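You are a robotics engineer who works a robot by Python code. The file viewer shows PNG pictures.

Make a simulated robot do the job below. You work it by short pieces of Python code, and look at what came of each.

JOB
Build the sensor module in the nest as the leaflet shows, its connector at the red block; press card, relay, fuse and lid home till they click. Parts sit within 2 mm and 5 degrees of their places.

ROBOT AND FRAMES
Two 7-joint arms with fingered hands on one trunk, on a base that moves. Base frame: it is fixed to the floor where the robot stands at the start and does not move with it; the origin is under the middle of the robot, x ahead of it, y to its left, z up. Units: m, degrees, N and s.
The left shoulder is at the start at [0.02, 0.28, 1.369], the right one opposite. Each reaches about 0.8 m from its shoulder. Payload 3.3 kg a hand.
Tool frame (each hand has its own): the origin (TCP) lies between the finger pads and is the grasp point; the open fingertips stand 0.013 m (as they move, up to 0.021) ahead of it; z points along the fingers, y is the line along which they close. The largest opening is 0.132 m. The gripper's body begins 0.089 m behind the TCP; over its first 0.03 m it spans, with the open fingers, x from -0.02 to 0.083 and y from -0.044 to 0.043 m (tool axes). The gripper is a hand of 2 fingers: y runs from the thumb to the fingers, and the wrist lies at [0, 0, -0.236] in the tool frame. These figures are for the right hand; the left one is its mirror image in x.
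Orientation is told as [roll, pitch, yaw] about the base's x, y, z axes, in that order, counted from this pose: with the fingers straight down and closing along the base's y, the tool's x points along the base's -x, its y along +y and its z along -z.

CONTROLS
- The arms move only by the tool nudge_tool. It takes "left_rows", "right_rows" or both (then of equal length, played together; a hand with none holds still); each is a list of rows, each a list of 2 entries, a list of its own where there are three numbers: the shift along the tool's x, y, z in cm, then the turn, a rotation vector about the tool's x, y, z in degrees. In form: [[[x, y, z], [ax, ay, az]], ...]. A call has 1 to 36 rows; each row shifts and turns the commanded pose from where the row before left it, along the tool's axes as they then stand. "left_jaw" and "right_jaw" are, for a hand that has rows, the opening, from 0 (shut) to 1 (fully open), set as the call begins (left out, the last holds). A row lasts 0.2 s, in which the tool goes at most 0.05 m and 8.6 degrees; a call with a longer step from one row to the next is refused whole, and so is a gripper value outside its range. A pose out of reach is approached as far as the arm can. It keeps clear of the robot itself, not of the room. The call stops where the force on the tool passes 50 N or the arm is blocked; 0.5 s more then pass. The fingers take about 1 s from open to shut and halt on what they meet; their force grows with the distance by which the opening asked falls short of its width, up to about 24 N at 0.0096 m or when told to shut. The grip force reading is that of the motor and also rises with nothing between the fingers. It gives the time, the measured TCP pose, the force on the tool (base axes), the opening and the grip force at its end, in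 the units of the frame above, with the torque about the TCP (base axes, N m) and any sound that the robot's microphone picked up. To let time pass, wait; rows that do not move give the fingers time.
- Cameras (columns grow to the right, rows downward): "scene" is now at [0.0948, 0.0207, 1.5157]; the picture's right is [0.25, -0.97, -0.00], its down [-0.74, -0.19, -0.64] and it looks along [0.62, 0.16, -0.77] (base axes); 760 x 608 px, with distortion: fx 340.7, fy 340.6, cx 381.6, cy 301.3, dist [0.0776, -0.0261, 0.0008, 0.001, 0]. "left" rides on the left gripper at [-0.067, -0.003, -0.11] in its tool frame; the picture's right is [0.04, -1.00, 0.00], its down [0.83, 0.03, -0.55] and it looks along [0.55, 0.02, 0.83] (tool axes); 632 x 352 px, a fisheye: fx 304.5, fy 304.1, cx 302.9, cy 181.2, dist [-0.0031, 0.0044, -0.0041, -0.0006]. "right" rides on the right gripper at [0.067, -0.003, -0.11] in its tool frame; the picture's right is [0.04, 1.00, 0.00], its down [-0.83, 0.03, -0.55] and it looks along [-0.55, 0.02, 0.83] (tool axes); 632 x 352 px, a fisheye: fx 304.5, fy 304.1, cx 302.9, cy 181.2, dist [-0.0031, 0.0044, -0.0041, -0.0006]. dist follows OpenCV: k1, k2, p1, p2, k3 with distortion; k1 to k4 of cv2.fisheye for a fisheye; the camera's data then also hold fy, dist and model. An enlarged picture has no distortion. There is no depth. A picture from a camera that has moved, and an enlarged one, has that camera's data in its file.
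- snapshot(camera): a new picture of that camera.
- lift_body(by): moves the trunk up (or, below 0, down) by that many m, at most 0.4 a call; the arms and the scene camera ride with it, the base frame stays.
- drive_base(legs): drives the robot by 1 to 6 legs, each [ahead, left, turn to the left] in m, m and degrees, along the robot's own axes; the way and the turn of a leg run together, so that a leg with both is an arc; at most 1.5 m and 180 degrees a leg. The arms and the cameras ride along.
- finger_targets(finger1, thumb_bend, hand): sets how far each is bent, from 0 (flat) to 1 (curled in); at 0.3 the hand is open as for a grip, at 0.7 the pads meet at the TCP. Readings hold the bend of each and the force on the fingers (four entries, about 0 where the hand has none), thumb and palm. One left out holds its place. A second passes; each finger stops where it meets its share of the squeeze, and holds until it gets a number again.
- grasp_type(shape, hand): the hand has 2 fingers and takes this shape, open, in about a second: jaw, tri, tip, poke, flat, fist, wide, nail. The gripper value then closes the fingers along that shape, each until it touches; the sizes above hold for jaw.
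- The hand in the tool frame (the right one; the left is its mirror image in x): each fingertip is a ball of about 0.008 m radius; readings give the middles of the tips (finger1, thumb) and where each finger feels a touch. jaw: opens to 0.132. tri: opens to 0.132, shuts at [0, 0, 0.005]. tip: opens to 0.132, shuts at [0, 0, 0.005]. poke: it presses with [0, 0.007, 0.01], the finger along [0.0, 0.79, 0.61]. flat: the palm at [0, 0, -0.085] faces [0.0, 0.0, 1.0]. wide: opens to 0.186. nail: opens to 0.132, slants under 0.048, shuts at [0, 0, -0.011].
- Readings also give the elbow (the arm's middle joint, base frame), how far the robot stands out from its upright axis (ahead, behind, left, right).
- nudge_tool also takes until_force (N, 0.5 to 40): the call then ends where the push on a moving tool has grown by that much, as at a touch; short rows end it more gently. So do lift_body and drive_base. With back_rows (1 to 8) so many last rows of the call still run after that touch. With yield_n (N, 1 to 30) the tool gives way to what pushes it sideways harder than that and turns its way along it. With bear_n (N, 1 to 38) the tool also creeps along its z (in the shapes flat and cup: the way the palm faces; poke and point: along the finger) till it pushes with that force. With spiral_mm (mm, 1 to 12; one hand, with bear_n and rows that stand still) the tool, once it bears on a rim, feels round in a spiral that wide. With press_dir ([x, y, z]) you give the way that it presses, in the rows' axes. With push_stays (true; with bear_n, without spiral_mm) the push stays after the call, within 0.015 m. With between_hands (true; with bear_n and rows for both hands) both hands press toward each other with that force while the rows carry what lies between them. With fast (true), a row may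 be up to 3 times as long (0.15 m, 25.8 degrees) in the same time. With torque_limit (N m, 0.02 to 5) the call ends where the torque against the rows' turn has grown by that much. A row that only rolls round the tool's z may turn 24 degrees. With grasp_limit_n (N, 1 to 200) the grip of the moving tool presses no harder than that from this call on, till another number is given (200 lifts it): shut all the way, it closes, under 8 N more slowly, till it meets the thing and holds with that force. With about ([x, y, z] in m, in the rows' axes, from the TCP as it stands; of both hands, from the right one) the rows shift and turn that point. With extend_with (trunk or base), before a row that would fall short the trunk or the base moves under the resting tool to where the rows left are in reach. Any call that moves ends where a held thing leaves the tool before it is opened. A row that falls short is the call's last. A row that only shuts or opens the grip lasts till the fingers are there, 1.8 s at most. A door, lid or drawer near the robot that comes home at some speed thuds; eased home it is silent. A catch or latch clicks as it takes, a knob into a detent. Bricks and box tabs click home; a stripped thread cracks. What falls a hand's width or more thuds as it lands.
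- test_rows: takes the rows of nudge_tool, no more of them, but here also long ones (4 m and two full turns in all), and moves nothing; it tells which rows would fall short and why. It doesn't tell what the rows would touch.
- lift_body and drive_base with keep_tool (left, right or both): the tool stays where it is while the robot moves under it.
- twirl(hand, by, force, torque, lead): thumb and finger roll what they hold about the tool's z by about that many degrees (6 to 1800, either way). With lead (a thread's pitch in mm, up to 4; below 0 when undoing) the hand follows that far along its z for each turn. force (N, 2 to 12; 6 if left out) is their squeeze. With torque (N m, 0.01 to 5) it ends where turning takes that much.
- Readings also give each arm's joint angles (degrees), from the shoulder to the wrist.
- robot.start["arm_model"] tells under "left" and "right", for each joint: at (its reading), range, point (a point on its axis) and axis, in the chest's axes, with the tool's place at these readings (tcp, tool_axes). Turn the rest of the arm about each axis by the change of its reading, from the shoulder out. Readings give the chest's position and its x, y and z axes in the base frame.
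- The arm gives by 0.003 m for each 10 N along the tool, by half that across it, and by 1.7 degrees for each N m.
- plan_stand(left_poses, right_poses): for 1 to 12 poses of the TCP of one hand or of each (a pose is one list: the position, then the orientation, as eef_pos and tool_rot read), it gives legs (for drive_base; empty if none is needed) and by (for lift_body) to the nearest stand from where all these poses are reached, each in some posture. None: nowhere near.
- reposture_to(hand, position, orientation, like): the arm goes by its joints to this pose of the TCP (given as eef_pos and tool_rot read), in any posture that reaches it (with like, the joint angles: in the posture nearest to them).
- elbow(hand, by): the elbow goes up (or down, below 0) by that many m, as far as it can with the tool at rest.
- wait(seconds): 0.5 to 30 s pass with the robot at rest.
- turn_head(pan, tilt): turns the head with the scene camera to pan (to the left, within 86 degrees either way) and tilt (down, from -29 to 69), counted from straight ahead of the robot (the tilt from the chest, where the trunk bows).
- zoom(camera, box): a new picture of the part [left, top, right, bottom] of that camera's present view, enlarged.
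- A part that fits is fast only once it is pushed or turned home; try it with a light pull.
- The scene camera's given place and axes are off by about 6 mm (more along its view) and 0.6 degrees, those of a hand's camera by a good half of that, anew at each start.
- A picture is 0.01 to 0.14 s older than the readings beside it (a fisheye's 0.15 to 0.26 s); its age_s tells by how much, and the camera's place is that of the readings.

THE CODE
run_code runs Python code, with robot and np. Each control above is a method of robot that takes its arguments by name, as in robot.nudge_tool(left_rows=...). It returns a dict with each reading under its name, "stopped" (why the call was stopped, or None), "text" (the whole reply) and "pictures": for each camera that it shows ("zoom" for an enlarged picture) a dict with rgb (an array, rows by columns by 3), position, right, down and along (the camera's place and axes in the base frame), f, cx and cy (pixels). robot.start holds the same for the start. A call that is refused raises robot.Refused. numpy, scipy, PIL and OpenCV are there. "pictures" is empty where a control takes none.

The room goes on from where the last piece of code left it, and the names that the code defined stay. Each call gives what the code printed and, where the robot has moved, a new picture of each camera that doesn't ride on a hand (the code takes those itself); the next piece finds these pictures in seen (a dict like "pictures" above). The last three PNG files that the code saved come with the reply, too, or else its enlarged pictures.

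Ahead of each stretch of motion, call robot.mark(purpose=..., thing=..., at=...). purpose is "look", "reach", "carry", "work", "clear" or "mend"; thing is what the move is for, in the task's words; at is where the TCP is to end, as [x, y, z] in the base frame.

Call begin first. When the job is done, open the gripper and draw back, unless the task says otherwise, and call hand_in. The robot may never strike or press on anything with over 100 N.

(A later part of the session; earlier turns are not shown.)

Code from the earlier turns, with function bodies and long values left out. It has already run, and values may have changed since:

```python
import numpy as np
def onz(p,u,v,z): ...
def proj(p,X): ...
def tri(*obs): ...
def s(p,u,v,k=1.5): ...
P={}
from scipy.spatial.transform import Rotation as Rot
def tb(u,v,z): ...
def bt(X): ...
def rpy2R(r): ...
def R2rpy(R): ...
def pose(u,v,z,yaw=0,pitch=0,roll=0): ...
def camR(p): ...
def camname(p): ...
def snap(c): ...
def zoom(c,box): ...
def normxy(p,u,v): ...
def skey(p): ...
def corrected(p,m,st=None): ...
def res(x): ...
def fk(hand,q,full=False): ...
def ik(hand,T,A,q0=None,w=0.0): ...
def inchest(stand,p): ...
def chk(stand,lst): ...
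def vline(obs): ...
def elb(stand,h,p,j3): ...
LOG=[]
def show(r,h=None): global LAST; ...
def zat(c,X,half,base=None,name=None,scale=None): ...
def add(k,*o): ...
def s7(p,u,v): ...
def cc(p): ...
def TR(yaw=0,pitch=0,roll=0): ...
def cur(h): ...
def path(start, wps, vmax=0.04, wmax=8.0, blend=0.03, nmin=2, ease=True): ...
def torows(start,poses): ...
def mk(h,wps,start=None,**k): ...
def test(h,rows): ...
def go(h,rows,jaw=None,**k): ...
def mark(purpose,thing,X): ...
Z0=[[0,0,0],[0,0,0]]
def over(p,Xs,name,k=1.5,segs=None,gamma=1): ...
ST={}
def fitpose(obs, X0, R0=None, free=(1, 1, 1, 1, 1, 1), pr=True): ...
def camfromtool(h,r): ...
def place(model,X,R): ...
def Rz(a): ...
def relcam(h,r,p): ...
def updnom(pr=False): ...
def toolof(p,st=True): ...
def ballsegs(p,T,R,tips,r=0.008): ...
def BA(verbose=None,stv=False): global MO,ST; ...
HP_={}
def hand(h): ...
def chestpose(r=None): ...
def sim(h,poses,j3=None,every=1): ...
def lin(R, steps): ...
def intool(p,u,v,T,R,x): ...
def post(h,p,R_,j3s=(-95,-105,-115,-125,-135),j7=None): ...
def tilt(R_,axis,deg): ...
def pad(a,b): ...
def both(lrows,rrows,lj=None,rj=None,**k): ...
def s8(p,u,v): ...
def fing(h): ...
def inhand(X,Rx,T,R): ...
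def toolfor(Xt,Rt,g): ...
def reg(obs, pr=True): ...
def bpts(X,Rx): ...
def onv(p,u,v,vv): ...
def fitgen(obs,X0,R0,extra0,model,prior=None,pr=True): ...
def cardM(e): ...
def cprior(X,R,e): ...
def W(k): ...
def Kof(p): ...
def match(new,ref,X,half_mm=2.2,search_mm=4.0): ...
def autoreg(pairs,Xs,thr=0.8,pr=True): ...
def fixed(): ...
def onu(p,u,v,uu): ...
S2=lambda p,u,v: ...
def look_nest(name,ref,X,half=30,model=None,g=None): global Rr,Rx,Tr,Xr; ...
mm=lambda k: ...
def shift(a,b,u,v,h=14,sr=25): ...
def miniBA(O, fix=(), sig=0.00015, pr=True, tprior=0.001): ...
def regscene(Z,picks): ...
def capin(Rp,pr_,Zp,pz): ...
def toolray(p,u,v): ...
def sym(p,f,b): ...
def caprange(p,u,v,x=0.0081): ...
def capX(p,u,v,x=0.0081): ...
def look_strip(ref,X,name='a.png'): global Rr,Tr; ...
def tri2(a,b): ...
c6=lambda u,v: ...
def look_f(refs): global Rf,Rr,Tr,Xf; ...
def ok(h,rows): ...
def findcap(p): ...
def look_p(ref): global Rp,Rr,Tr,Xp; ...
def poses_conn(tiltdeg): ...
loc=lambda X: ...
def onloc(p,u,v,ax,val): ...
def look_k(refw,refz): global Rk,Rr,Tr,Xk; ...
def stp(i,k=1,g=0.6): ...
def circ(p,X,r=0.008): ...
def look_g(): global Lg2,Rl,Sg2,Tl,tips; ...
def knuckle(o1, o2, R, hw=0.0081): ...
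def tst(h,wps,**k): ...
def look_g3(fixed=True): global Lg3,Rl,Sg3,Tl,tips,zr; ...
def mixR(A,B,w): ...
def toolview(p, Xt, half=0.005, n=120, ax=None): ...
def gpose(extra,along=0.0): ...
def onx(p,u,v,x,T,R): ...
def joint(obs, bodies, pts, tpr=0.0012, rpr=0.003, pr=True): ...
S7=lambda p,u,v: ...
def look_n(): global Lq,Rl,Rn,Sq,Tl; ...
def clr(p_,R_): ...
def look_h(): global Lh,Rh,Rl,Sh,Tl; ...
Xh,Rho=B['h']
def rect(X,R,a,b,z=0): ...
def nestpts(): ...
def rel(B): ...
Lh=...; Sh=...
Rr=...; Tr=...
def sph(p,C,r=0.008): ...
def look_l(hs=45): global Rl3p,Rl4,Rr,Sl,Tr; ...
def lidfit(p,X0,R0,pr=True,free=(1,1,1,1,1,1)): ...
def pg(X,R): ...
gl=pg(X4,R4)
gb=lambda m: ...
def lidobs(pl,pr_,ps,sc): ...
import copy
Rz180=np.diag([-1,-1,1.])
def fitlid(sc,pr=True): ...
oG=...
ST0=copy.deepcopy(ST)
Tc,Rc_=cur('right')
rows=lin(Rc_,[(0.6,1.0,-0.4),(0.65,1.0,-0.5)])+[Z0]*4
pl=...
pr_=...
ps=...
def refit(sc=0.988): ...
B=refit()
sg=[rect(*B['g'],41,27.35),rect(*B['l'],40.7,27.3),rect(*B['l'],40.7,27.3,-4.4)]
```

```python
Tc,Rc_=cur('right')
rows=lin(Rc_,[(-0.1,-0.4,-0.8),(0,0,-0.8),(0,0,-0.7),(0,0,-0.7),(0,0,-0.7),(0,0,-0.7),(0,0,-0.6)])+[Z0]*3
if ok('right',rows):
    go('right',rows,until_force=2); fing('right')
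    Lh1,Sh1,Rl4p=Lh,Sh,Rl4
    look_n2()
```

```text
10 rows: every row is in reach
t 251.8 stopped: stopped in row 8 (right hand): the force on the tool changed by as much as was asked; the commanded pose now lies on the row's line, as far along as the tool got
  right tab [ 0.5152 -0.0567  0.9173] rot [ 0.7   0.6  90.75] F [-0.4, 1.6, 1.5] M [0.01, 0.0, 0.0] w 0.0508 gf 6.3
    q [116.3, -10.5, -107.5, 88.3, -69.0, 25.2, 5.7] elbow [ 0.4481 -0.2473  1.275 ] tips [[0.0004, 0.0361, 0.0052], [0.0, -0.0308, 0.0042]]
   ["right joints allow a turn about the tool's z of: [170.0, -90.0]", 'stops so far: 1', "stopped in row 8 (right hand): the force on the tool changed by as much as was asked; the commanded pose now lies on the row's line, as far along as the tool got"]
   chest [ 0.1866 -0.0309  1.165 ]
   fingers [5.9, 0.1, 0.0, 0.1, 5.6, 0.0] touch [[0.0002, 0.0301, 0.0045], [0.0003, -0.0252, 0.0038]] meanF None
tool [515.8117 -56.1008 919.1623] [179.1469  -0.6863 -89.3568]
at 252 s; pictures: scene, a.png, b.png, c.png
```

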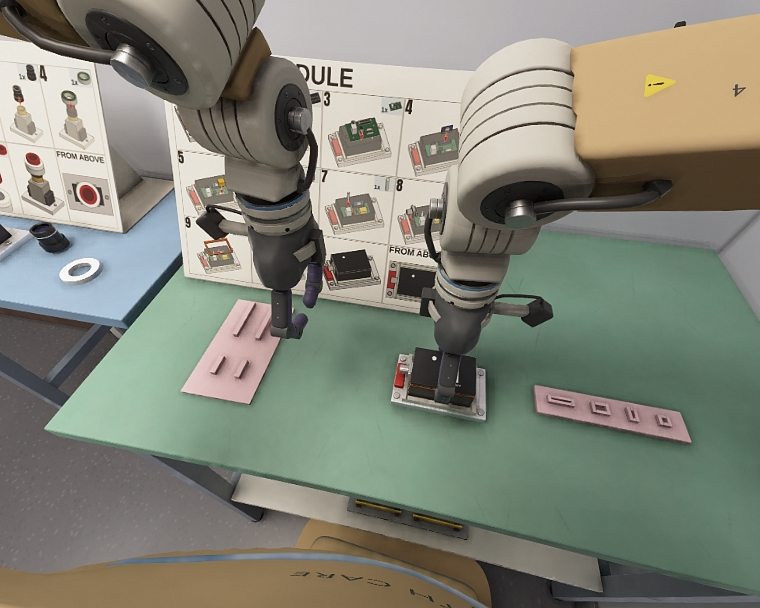

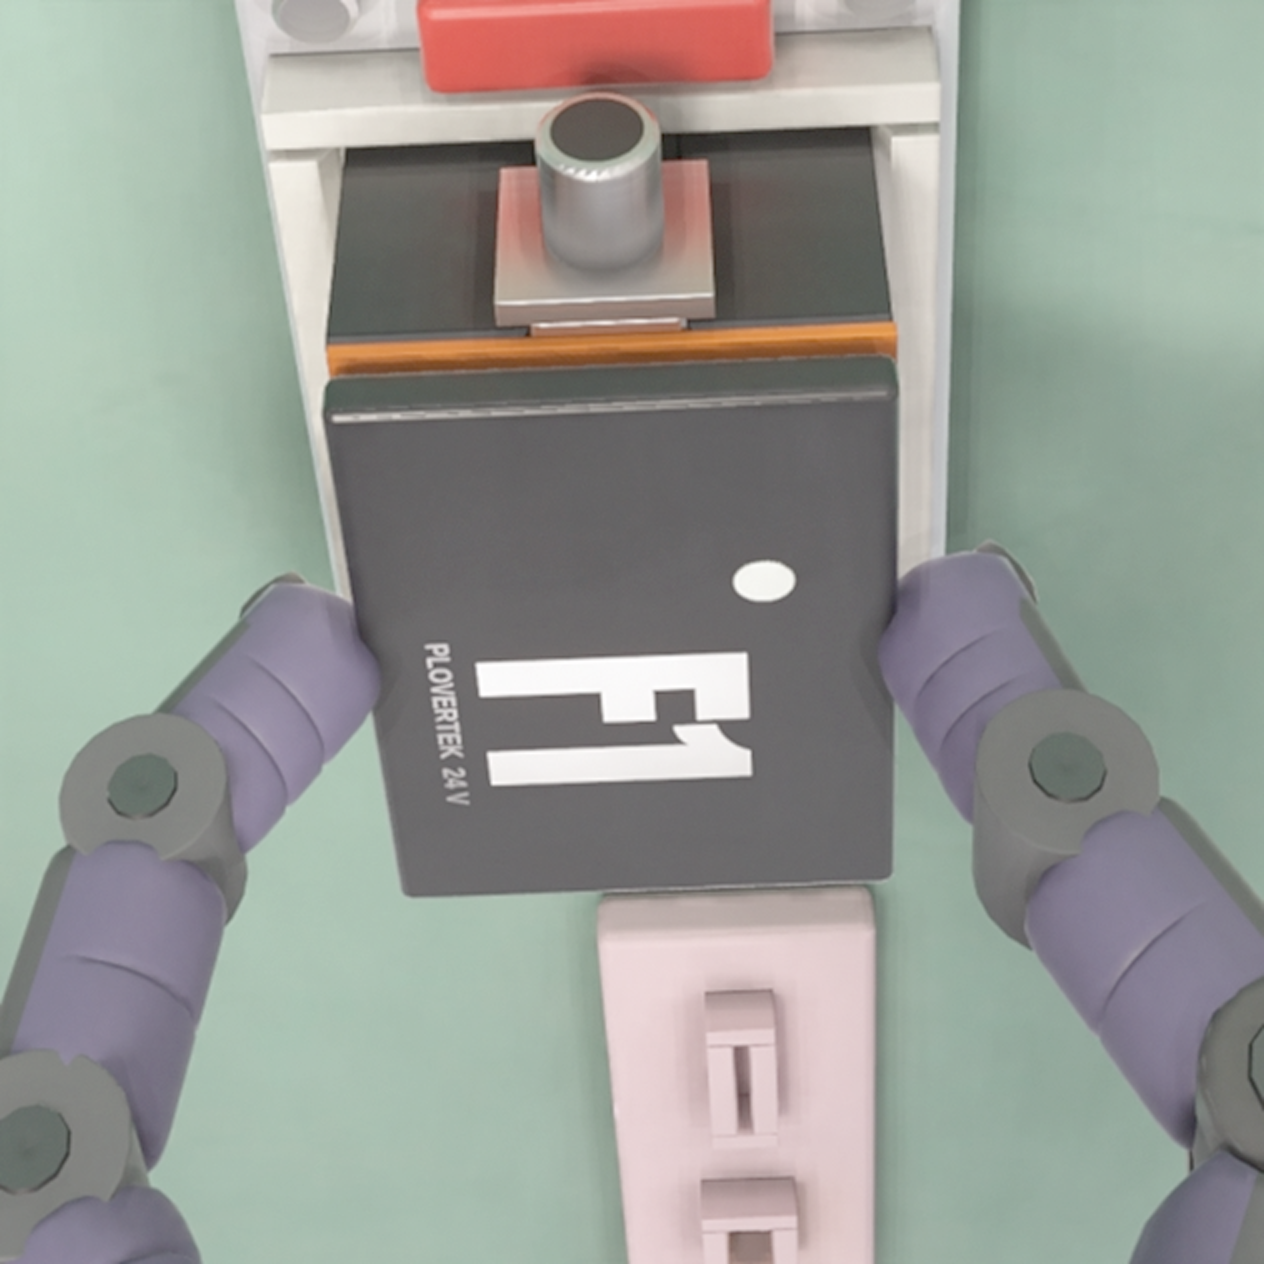

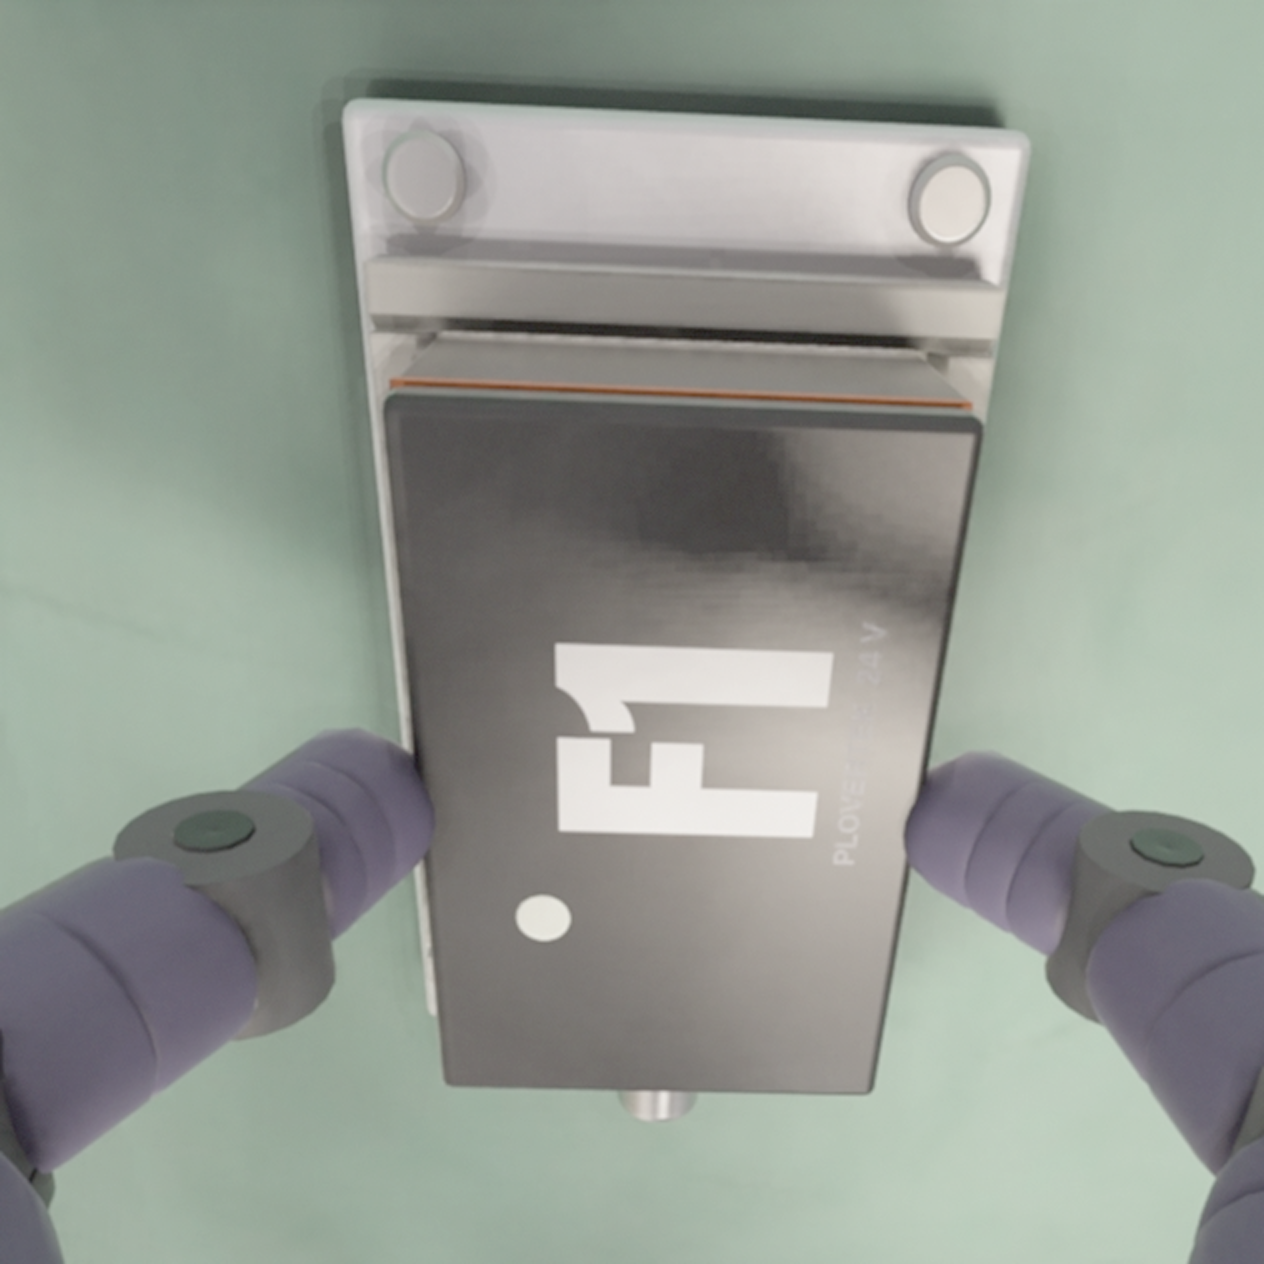

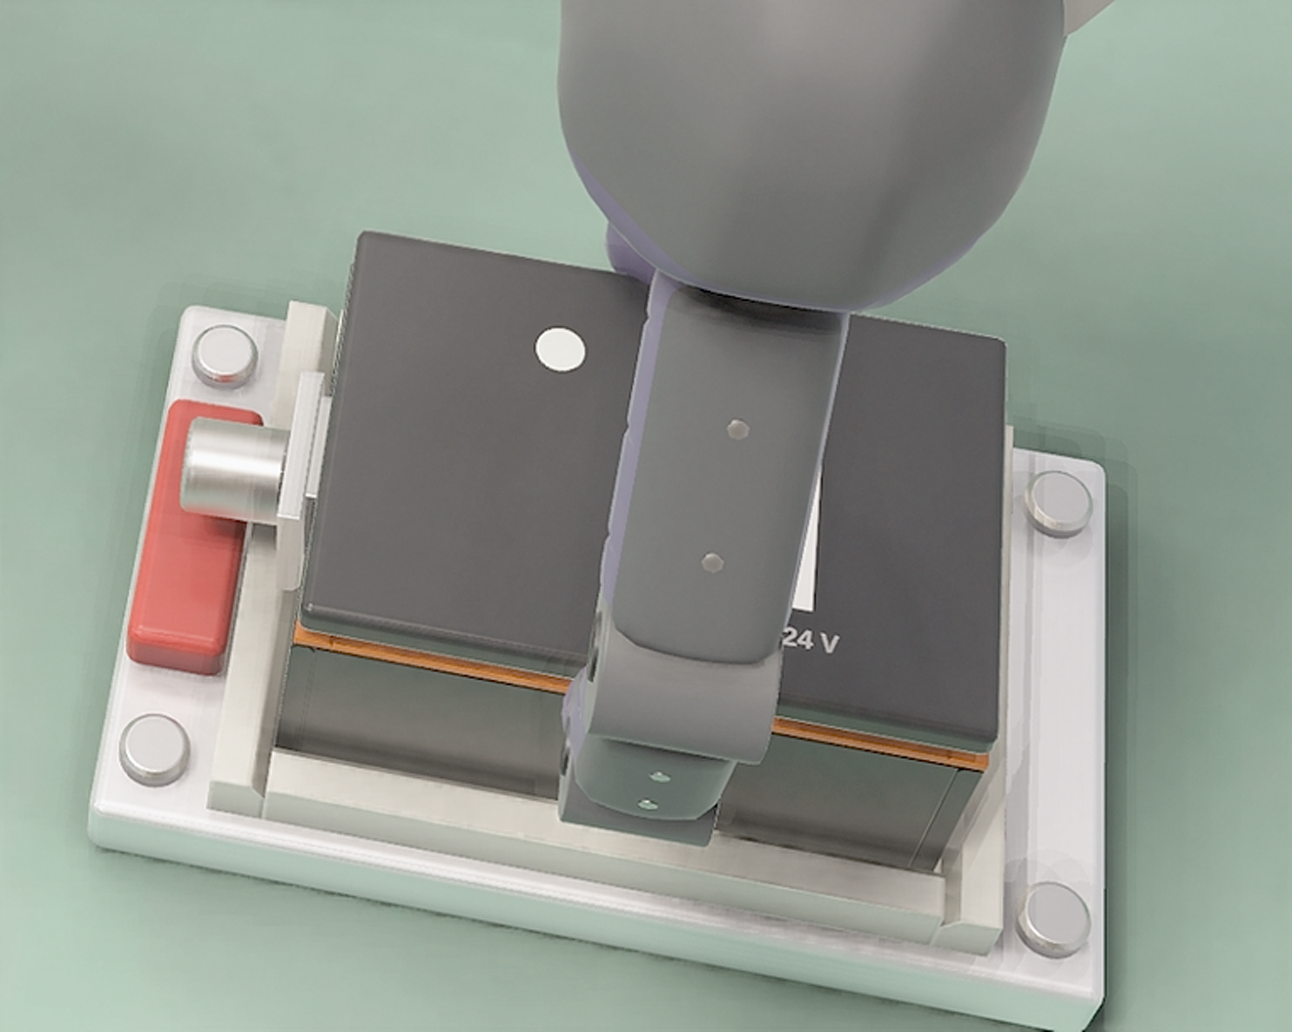

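```python
pl={'dot':(764,581),'F0':(747,652),'F1':(475,663),'F2':(478,698),'F3':(749,718),'I2':(487,752),'I1':(491,786),'I0':(752,775),'cBR':(403,897),'cBL':(892,878),'LFb':(327,345),'LBb':(895,323)}
pr_={'dot':(543.5,918),'F0':(559,830),'F1':(813,837),'F2':(817,793),'F3':(557,738),'I1':(833,653),'I2':(827,708),'I0':(555,643),'cBL':(384,402),'cBR':(985,425),'cFR':(873,1095),'cFL':(444,1085),'screwBR':(425,178),'screwFR':(950,202),'RBb':(391,379),'RFb':(972,403)}
ps={'dot':(560.5,349),'I1':(813,611),'cFL':(360,230),'cBL':(1005,339),'LF':(294,640),'RF':(988,764),'screwBL':(224,353),'screwFL':(154,749),'screwBR':(1060,502),'screwFR':(1055,919)}
B=refit()
Tr,Rr=toolof(HP_['right']); print(bt(Tr)*1000,inhand(*B['l'],Tr,Rr)[0]*1000)
```

```text
res [0.06 0.06 0.12 0.16 0.13 0.12 0.11 0.13 0.33 0.07 0.14 0.16 0.13 0.1  0.1  0.18 0.09 0.08 0.1  0.08 0.23 0.18 0.09 0.06 0.06 0.15 0.32 0.26 0.23
 0.3  0.37 0.2  0.2  0.21 0.13 0.03 0.08 0.05 0.14 0.15 0.12 0.14 0.13 0.09 0.17 0.21 0.09 0.16 0.08 0.13 0.14 0.1 ]
left [ 0.67  1.25 -0.96] [-0.9  2.1  1. ]
right [ 0.   -1.64  0.58] [3.3 1.5 0.7]
scene [-0.65  0.18  0.95] [ 0.3 -1.  -0.6]
left [-0.07  0.28 -0.35] [-1.2 -0.9  0.1]
scene [0.09 0.55 0.13] [-1.1 -0.1 -0.2]
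l [513.19 -58.39 915.96] [ -0.27   0.19 -89.36]
g [513.31 -58.13 908.91] [-0.01  0.44 90.48]
screwFL [483.35  -2.38 876.3 ]
screwBL [541.34  -1.76 876.57]
screwFR [ 484.33 -114.41  876.31]
screwBR [ 542.24 -113.92  876.53]
0.988 rel [-0.32  0.12  7.05] [ 0.28 -0.63  0.15]
[515.7507 -57.3439 919.9812] [0.9865 2.5145 4.0675]
at 252 s; pictures: none, as the robot has not moved
```

```python
Tc,Rc_=cur('right')
mark('clear','lid',Tc+[0,0,0.015])
go('right',[Z0]*2+lin(Rc_,[(0,0,3),(-0.5,0,6),(-1,0,5)]),jaw=0.48); fing('right')
Tc,Rc_=cur('right')
mark('work','lid',Tc+tb(-0.001,0,-0.008))
go('right',lin(Rc_,[(-0.5,0,0.5),(-0.4,0,0),(0,0,0),(0,0,-1)]),jaw=0.0,grasp_limit_n=20); fing('right')
look_n2()
```

```text
t 253.8 stopped: None
  right tab [ 0.513  -0.0567  0.9324] rot [ 0.7   0.6  90.65] F [1.0, 0.1, 0.2] M [0.01, -0.02, 0.0] w 0.0638 gf 0.0
    q [118.0, -10.0, -106.0, 88.9, -70.1, 26.6, 6.0] elbow [ 0.4482 -0.2507  1.283 ] tips [[-0.0001, 0.0409, 0.005], [-0.0001, -0.0399, 0.0046]]
   ["right joints allow a turn about the tool's z of: [170.0, -90.0]", 'stops so far: 1']
   chest [ 0.1866 -0.0309  1.165 ]
   fingers [0.0, 0.0, 0.1, 0.0, 0.0, 0.0] touch None meanF None
t 257.1 stopped: None
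  right tab [ 0.5122 -0.056   0.9303] rot [ 0.7   0.6  90.75] F [0.4, 0.7, -0.1] M [-0.03, 0.0, 0.0] w 0.0 gf 20.1
    q [118.0, -10.3, -106.1, 88.7, -70.1, 26.7, 6.0] elbow [ 0.4436 -0.2461  1.2841] tips [[-0.0001, 0.0074, 0.0049], [-0.0004, -0.0033, 0.0043]]
   ["right joints allow a turn about the tool's z of: [170.0, -90.0]", 'stops so far: 1']
   chest [ 0.1868 -0.0308  1.1649]
   fingers [0.0, 0.0, 0.0, 0.1, 0.0, 0.0] touch None meanF None
tool [511.6882 -55.249  930.5149] [179.2025  -0.7237 -89.3806]
at 257 s; pictures: scene, a.png, b.png, c.png
```

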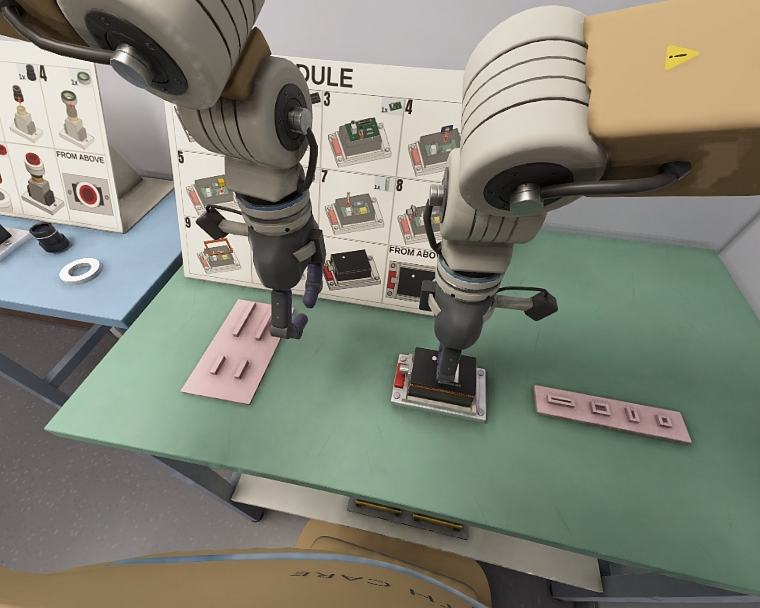

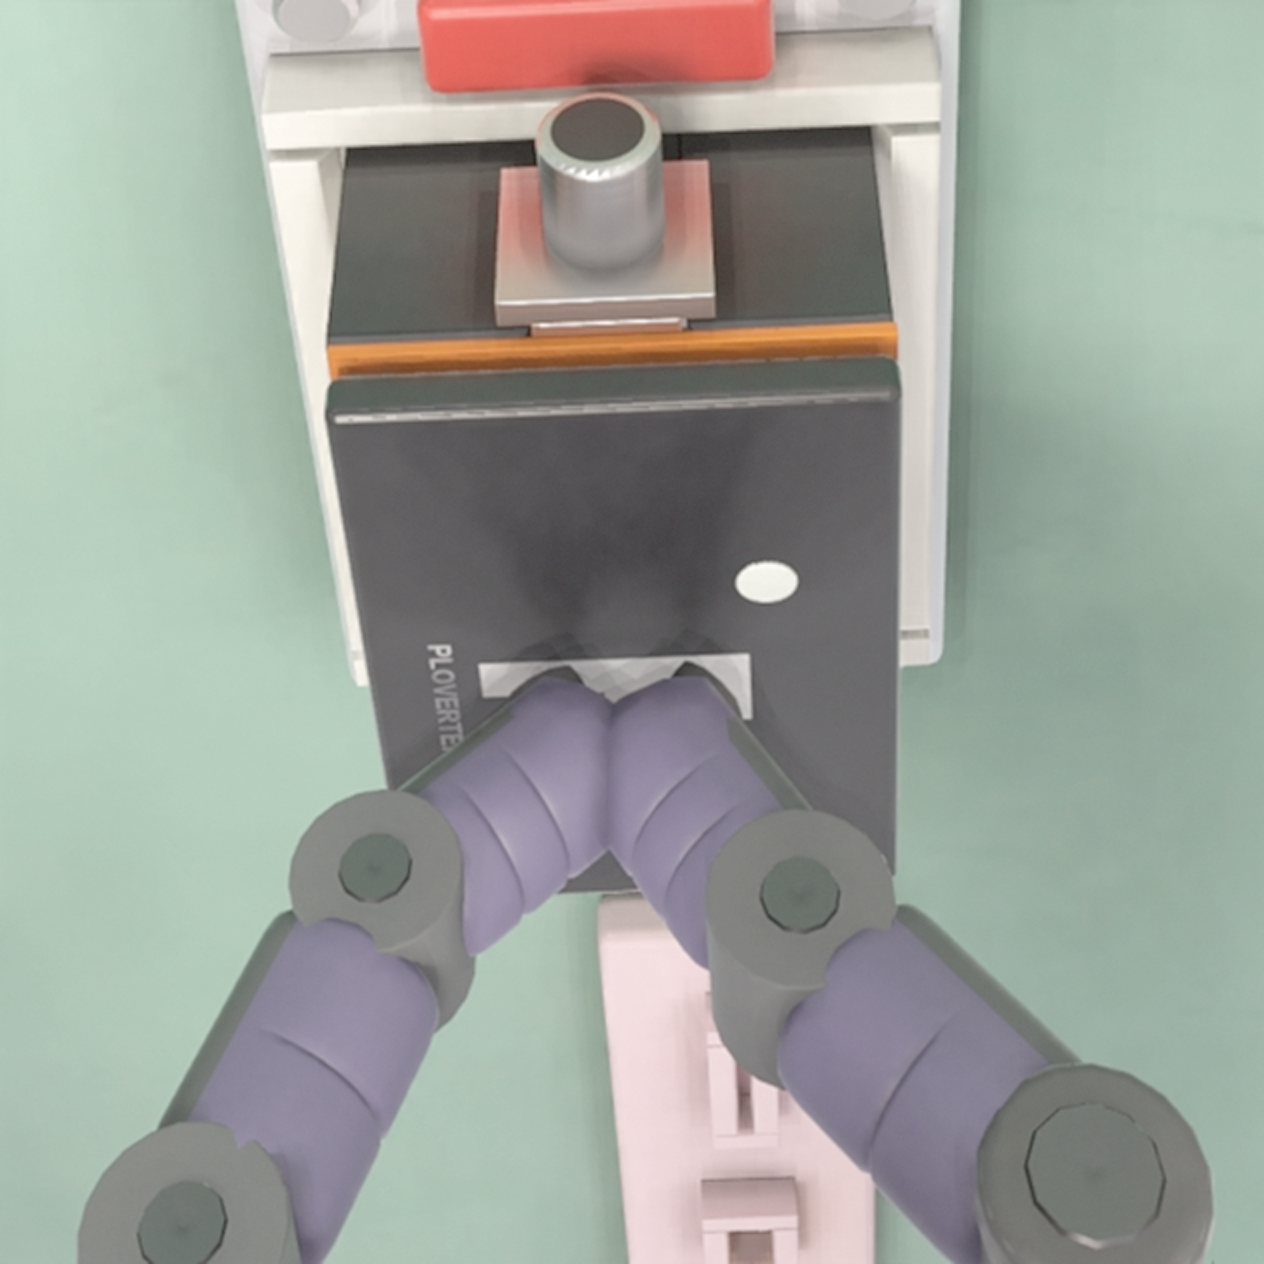

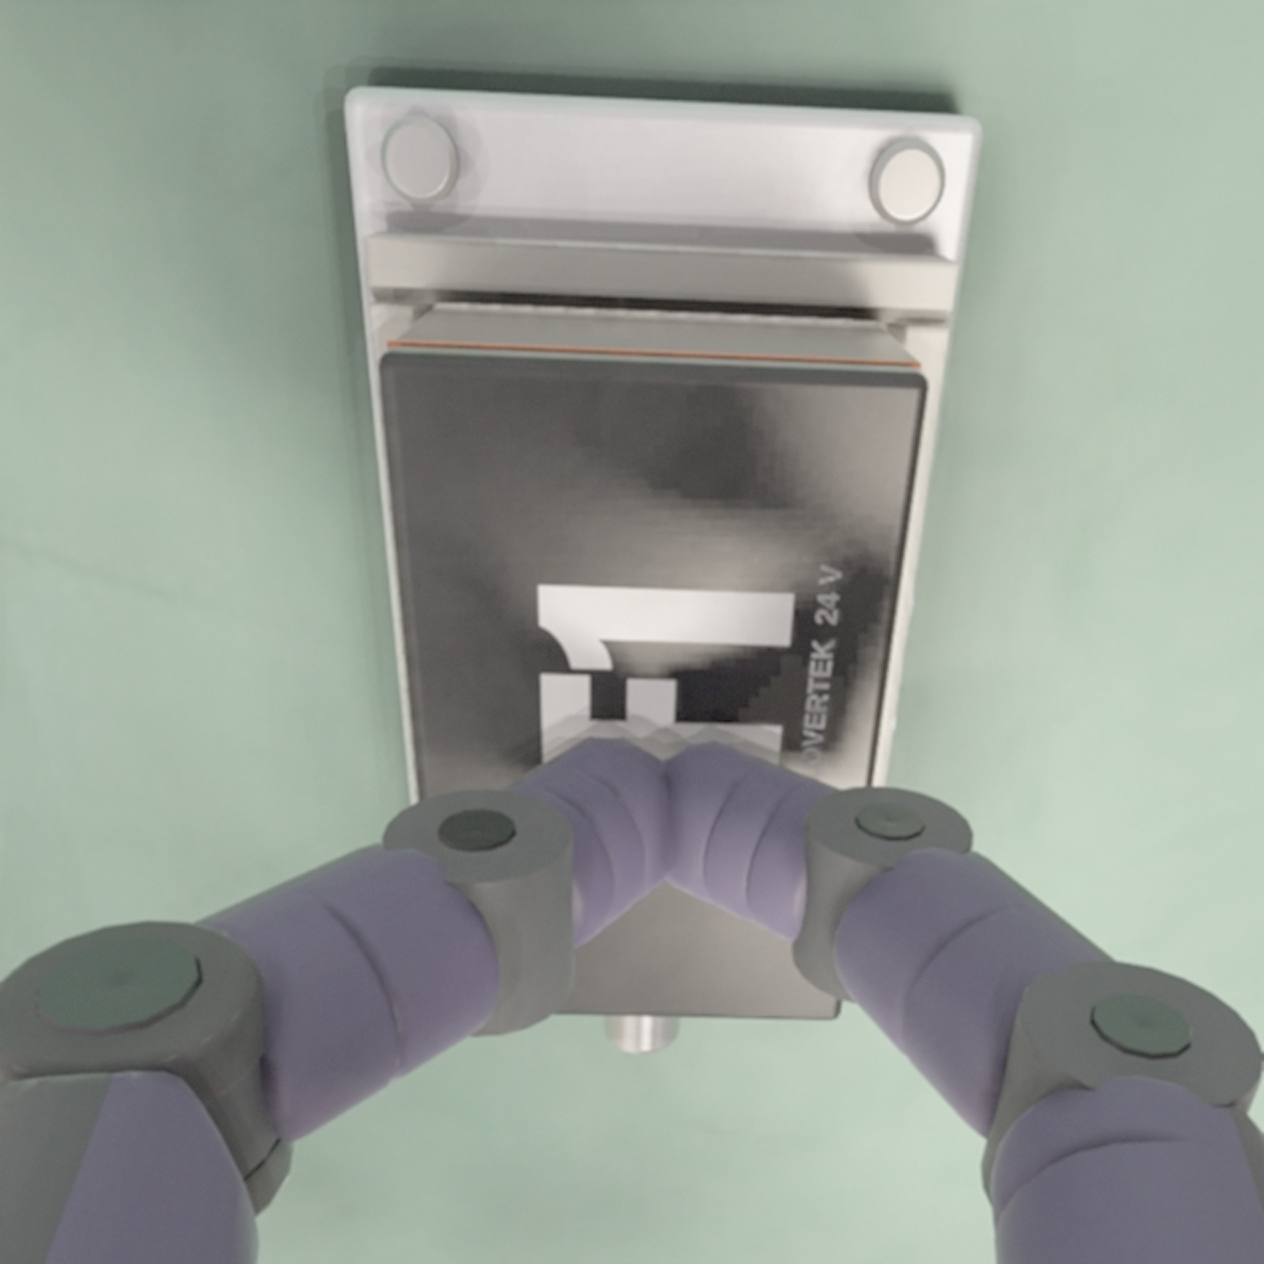

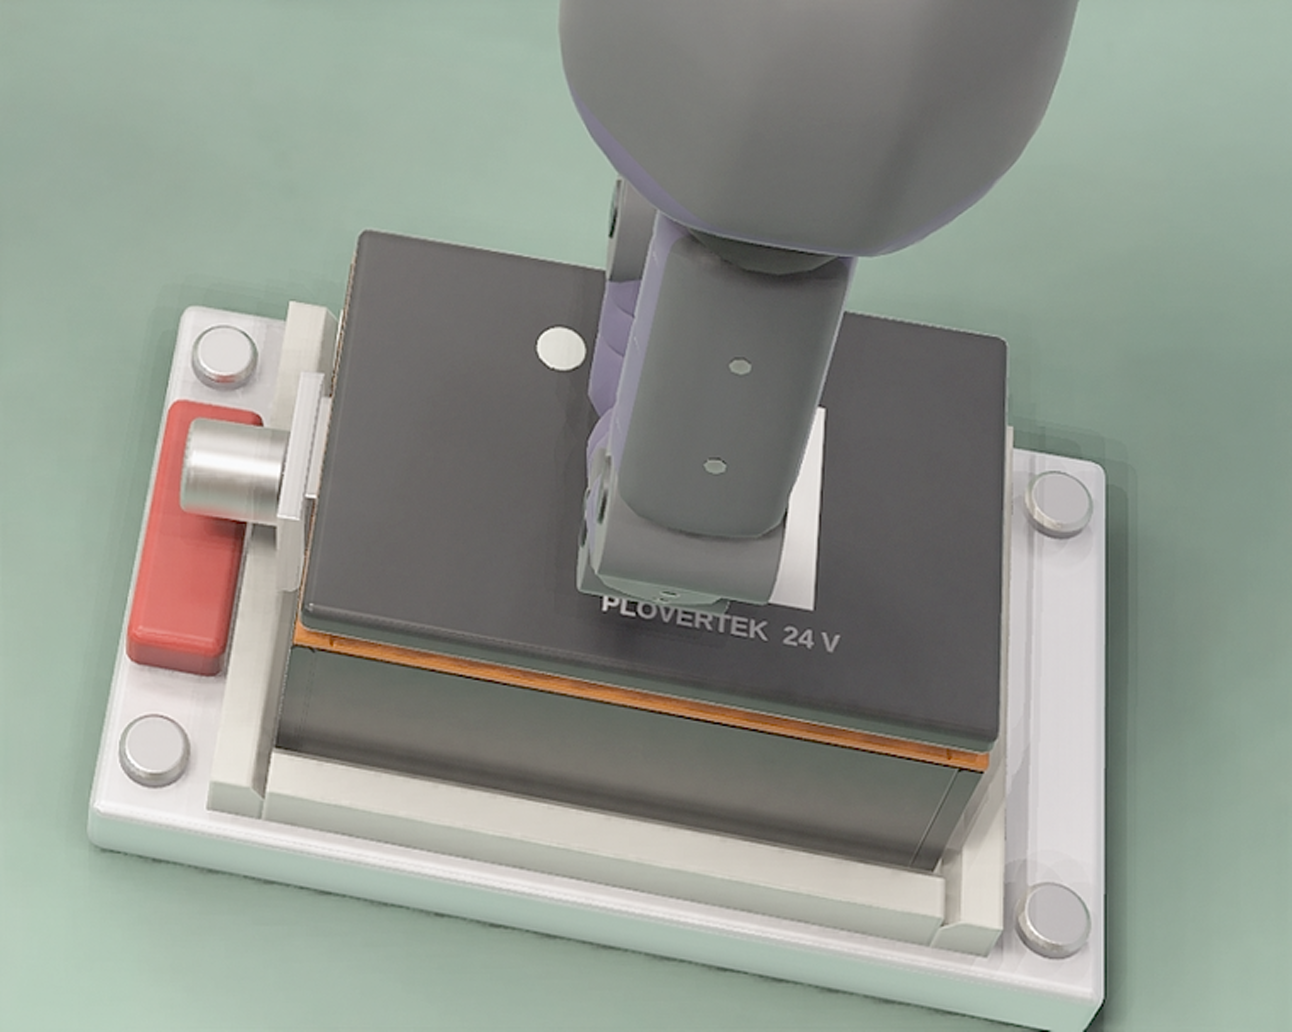

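```python
Tc,Rc_=cur('right')
rows=lin(Rc_,[(1.4,-0.3,-1.0)]+[(0,0,-1.5)]*9)
if ok('right',rows):
    r=go('right',rows,until_force=22); fing('right')
    look_n2()
```

```text
10 rows: every row is in reach
t 259.8 stopped: stopped in row 10 (right hand): the force on the tool changed by as much as was asked; the commanded pose now lies on the row's line, as far along as the tool got
  right tab [ 0.5151 -0.0571  0.9267] rot [ 0.8   0.3  90.55] F [1.4, -1.0, 2.5] M [0.04, 0.01, -0.03] w 0.0 gf 19.8
    q [117.1, -9.9, -106.4, 88.7, -69.8, 25.8, 5.7] elbow [ 0.446  -0.2494  1.2804] tips [[-0.0001, 0.0074, 0.0049], [-0.0004, -0.0033, 0.0043]]
   ["right joints allow a turn about the tool's z of: [170.0, -90.0]", 'heard: snap', 'stops so far: 1', "stopped in row 10 (right hand): the force on the tool changed by as much as was asked; the commanded pose now lies on the row's line, as far along as the tool got"]
   chest [ 0.1867 -0.0309  1.1648]
   fingers [0.0, 0.0, 0.1, 0.1, 0.1, 0.0] touch None meanF None
tool [514.0905 -56.2967 925.6404] [179.1872  -0.3552 -89.4893]
at 260 s; pictures: scene, a.png, b.png, c.png
```

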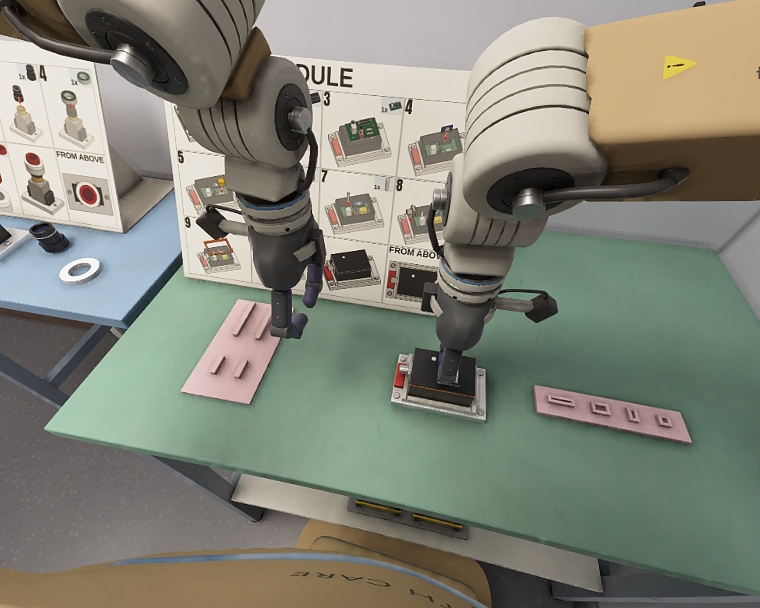

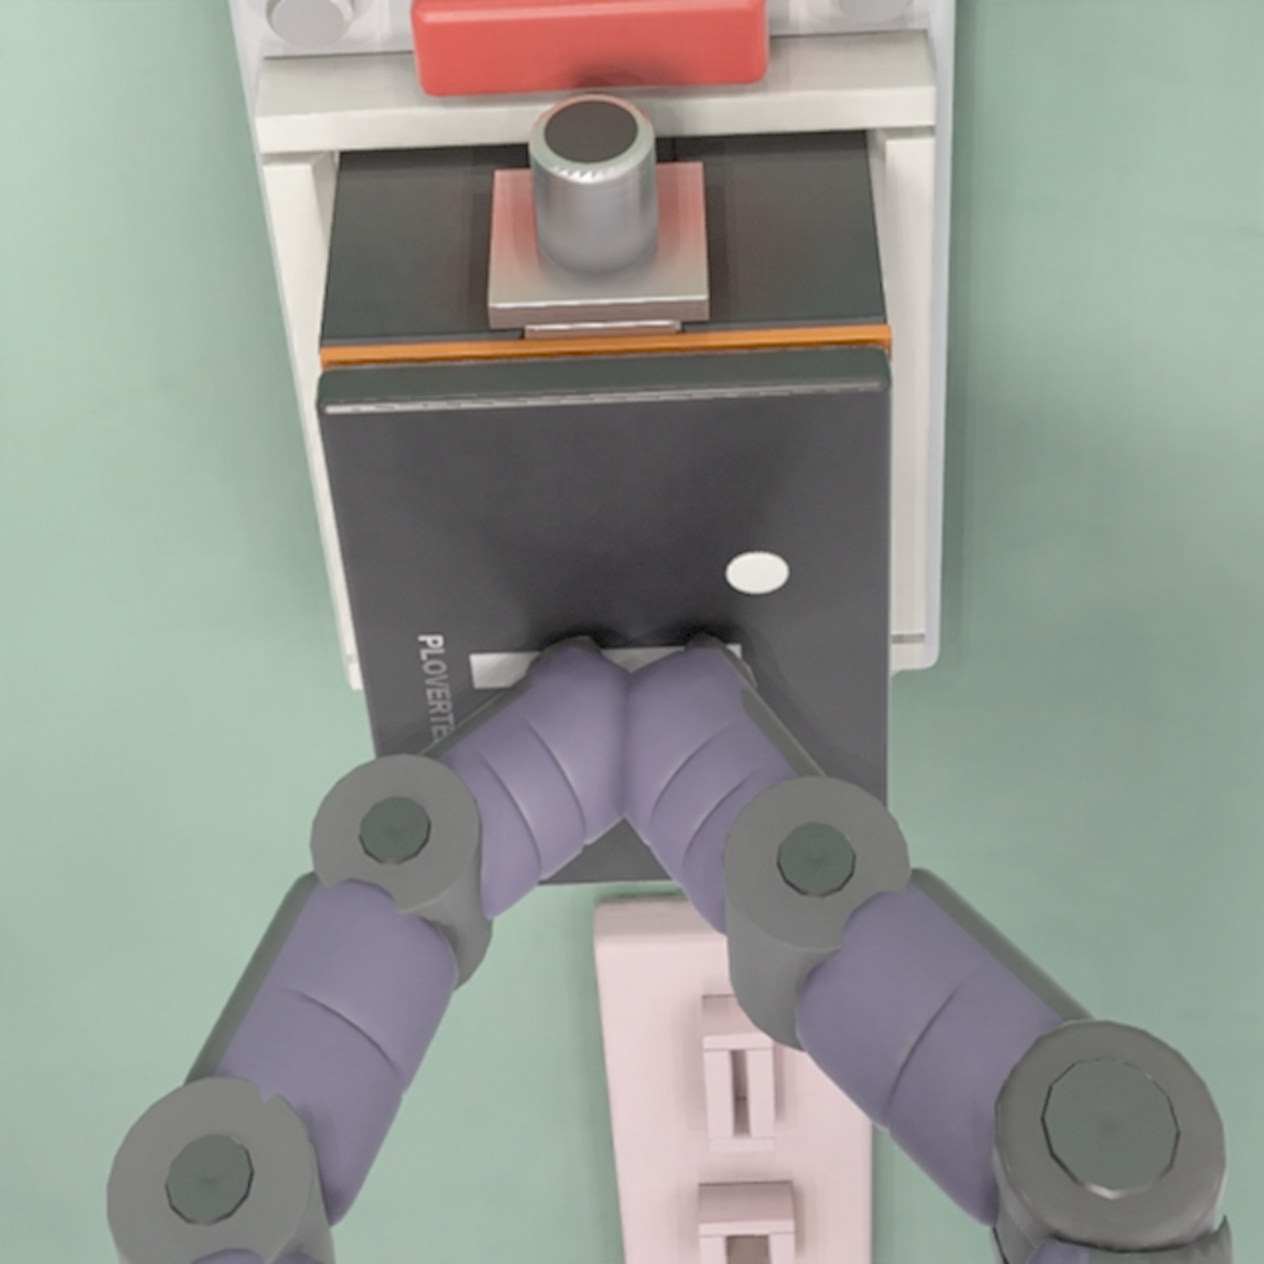

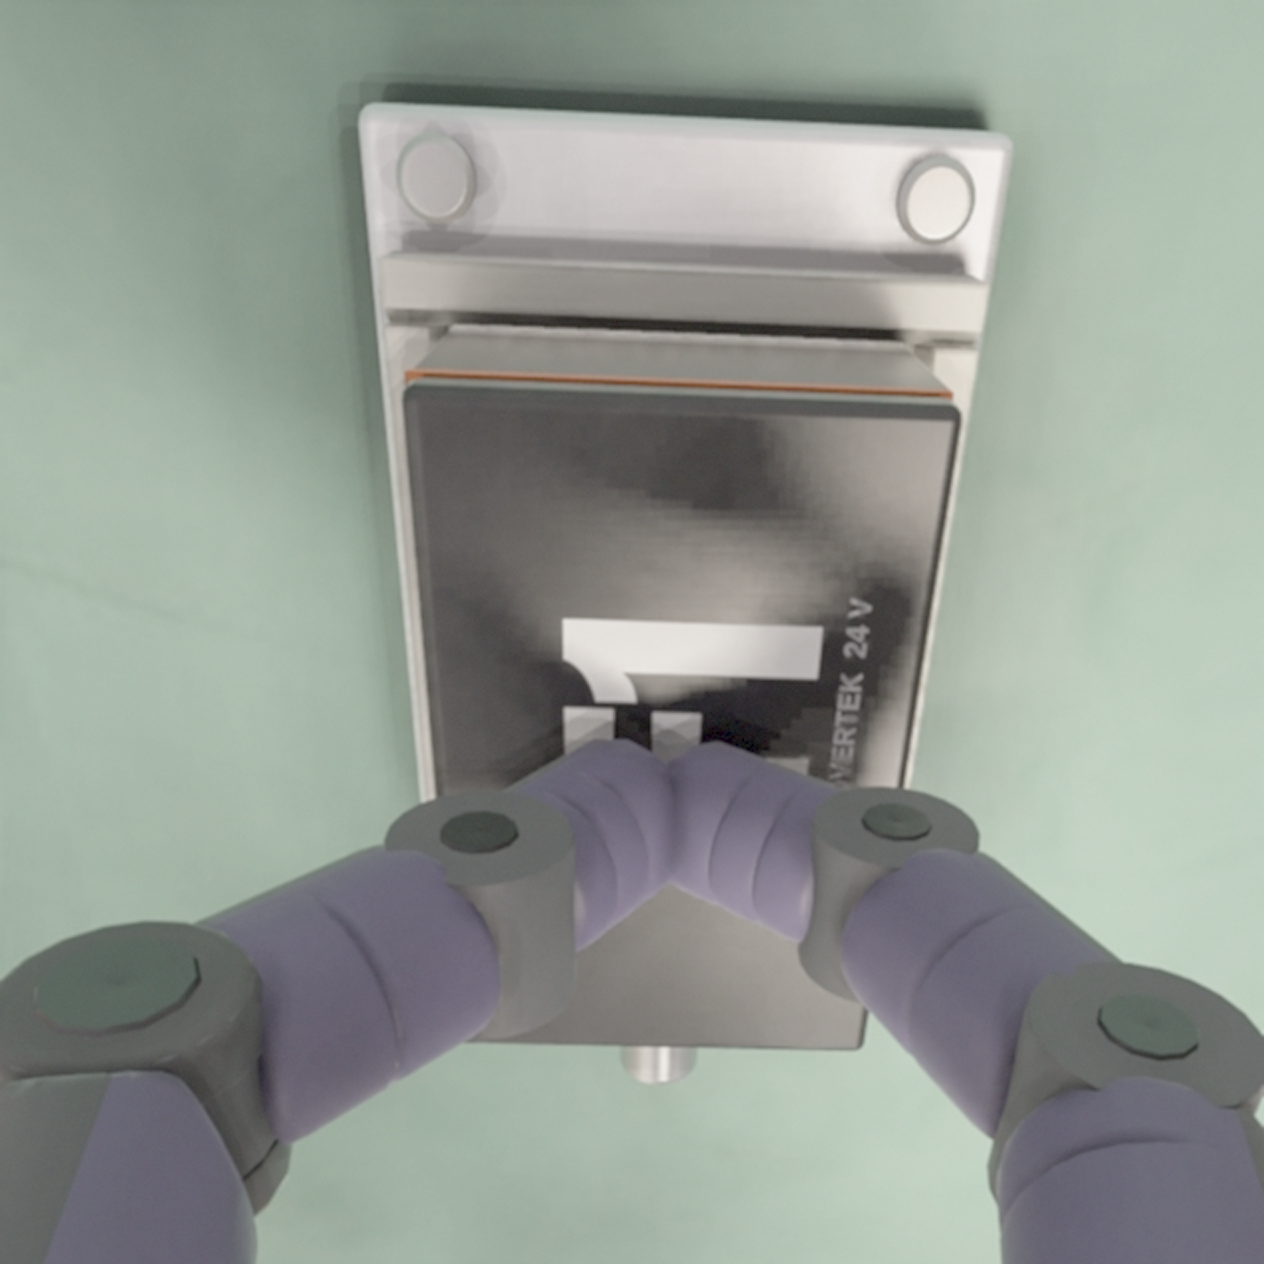

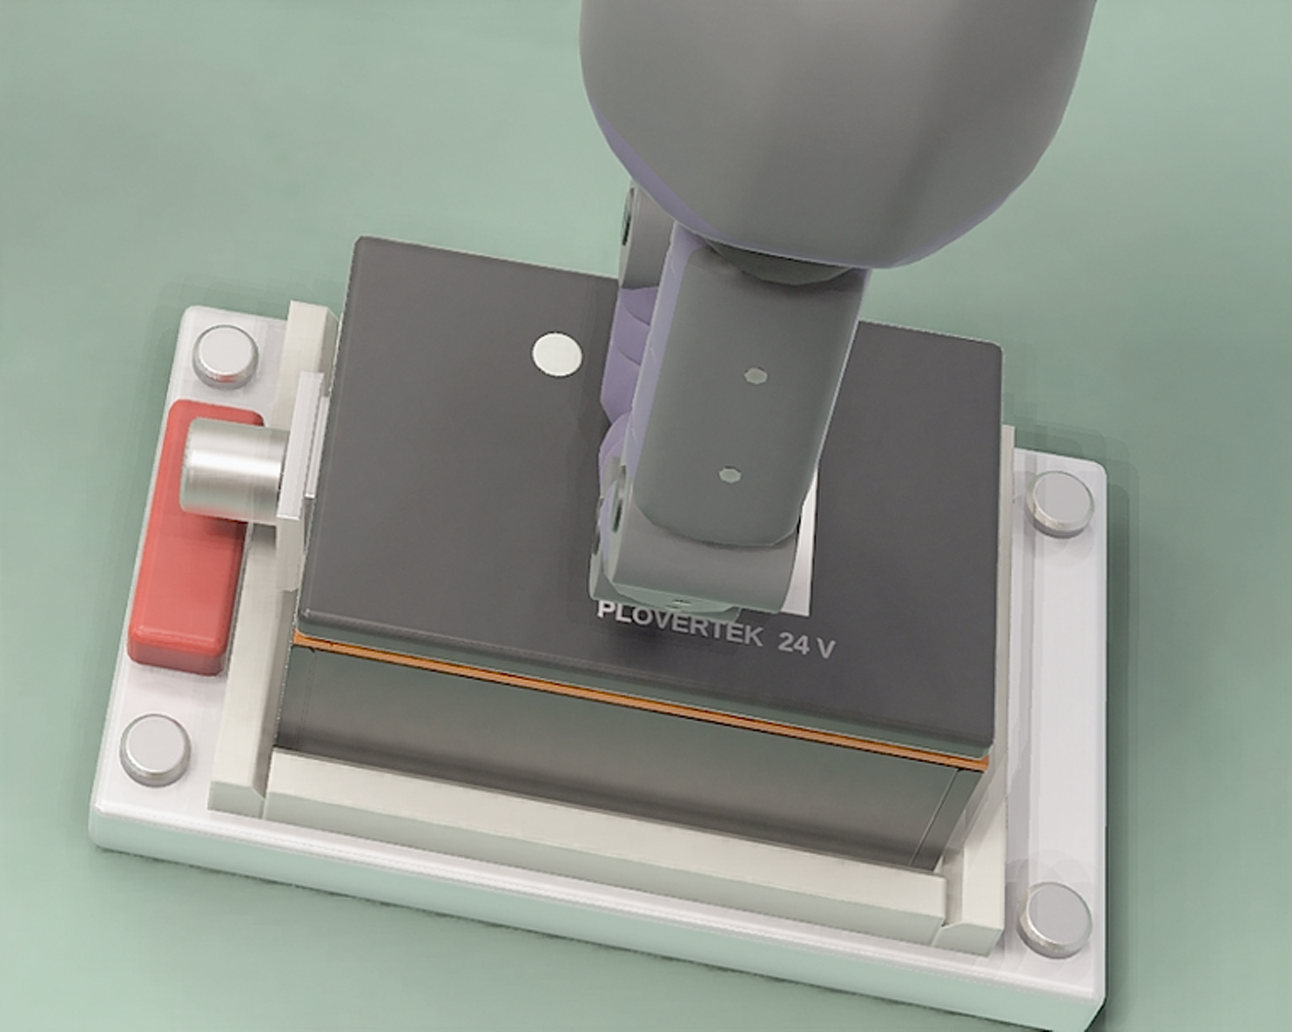

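```python
pl={'dot':(757.5,572),'F0':(741,644),'F1':(470,654),'F2':(474,689),'LFb':(320,348),'LBb':(889,325)}
pr_={'F3':(563,706),'I1':(823,627),'I2':(818,680),'I0':(562,618),'cBL':(403,391),'cBR':(962,413),'cFR':(863,1050),'screwBR':(436,180),'screwFR':(936,203),'RBb':(407,370),'RFb':(951,393)}
ps={'dot':(557,354),'I1':(809,616),'cFL':(356,236),'cBL':(1002,345),'LFb':(294,645),'RFb':(988,770),'screwBL':(225,354),'screwFL':(155,750),'screwBR':(1061,502),'screwFR':(1055,919)}
B=refit()
za=zat('left',tb(0.513,-0.018,0.908),34,base=HP_['left']); over(za,[],'a.png',k=2,gamma=0.55)
zb=zat('scene',tb(0.487,-0.035,0.908),28); over(zb,[],'b.png',k=1.7,gamma=0.55)
zc=zat('scene',tb(0.487,-0.082,0.908),28); over(zc,[],'c.png',k=1.7,gamma=0.55)
```

```text
res [0.14 0.18 0.24 0.06 0.15 0.05 0.09 0.05 0.11 0.1  0.2  0.22 0.07 0.02 0.07 0.21 0.19 0.25 0.23 0.51 0.27 0.18 0.04 0.13 0.07 0.09 0.08 0.13 0.13
 0.11 0.1  0.14 0.1  0.18 0.21 0.09 0.17 0.1  0.14 0.12 0.02]
left [ 1.1   0.46 -1.34] [1.2 1.7 0.9]
right [ 1.66 -1.75  2.48] [ 1.5 -0.1  0.6]
scene [-0.58  0.14  0.43] [ 0.7 -1.5 -0.8]
left [-0.07 -0.07 -0.33] [-0.7  0.1  0.6]
scene [ 0.28  0.32 -0.25] [-0.8  0.  -0.1]
l [513.17 -58.12 914.62] [ -0.6   -0.04 -89.44]
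g [513.34 -58.12 908.85] [ 0.07  0.41 90.51]
screwFL [483.35  -2.44 876.27]
screwBL [541.31  -1.81 876.51]
screwFR [ 484.29 -114.29  876.39]
screwBR [ 542.26 -113.9   876.52]
0.988 rel [-0.03  0.17  5.76] [ 0.53 -0.37  0.05]
at 260 s; pictures: a.png, b.png, c.png
```

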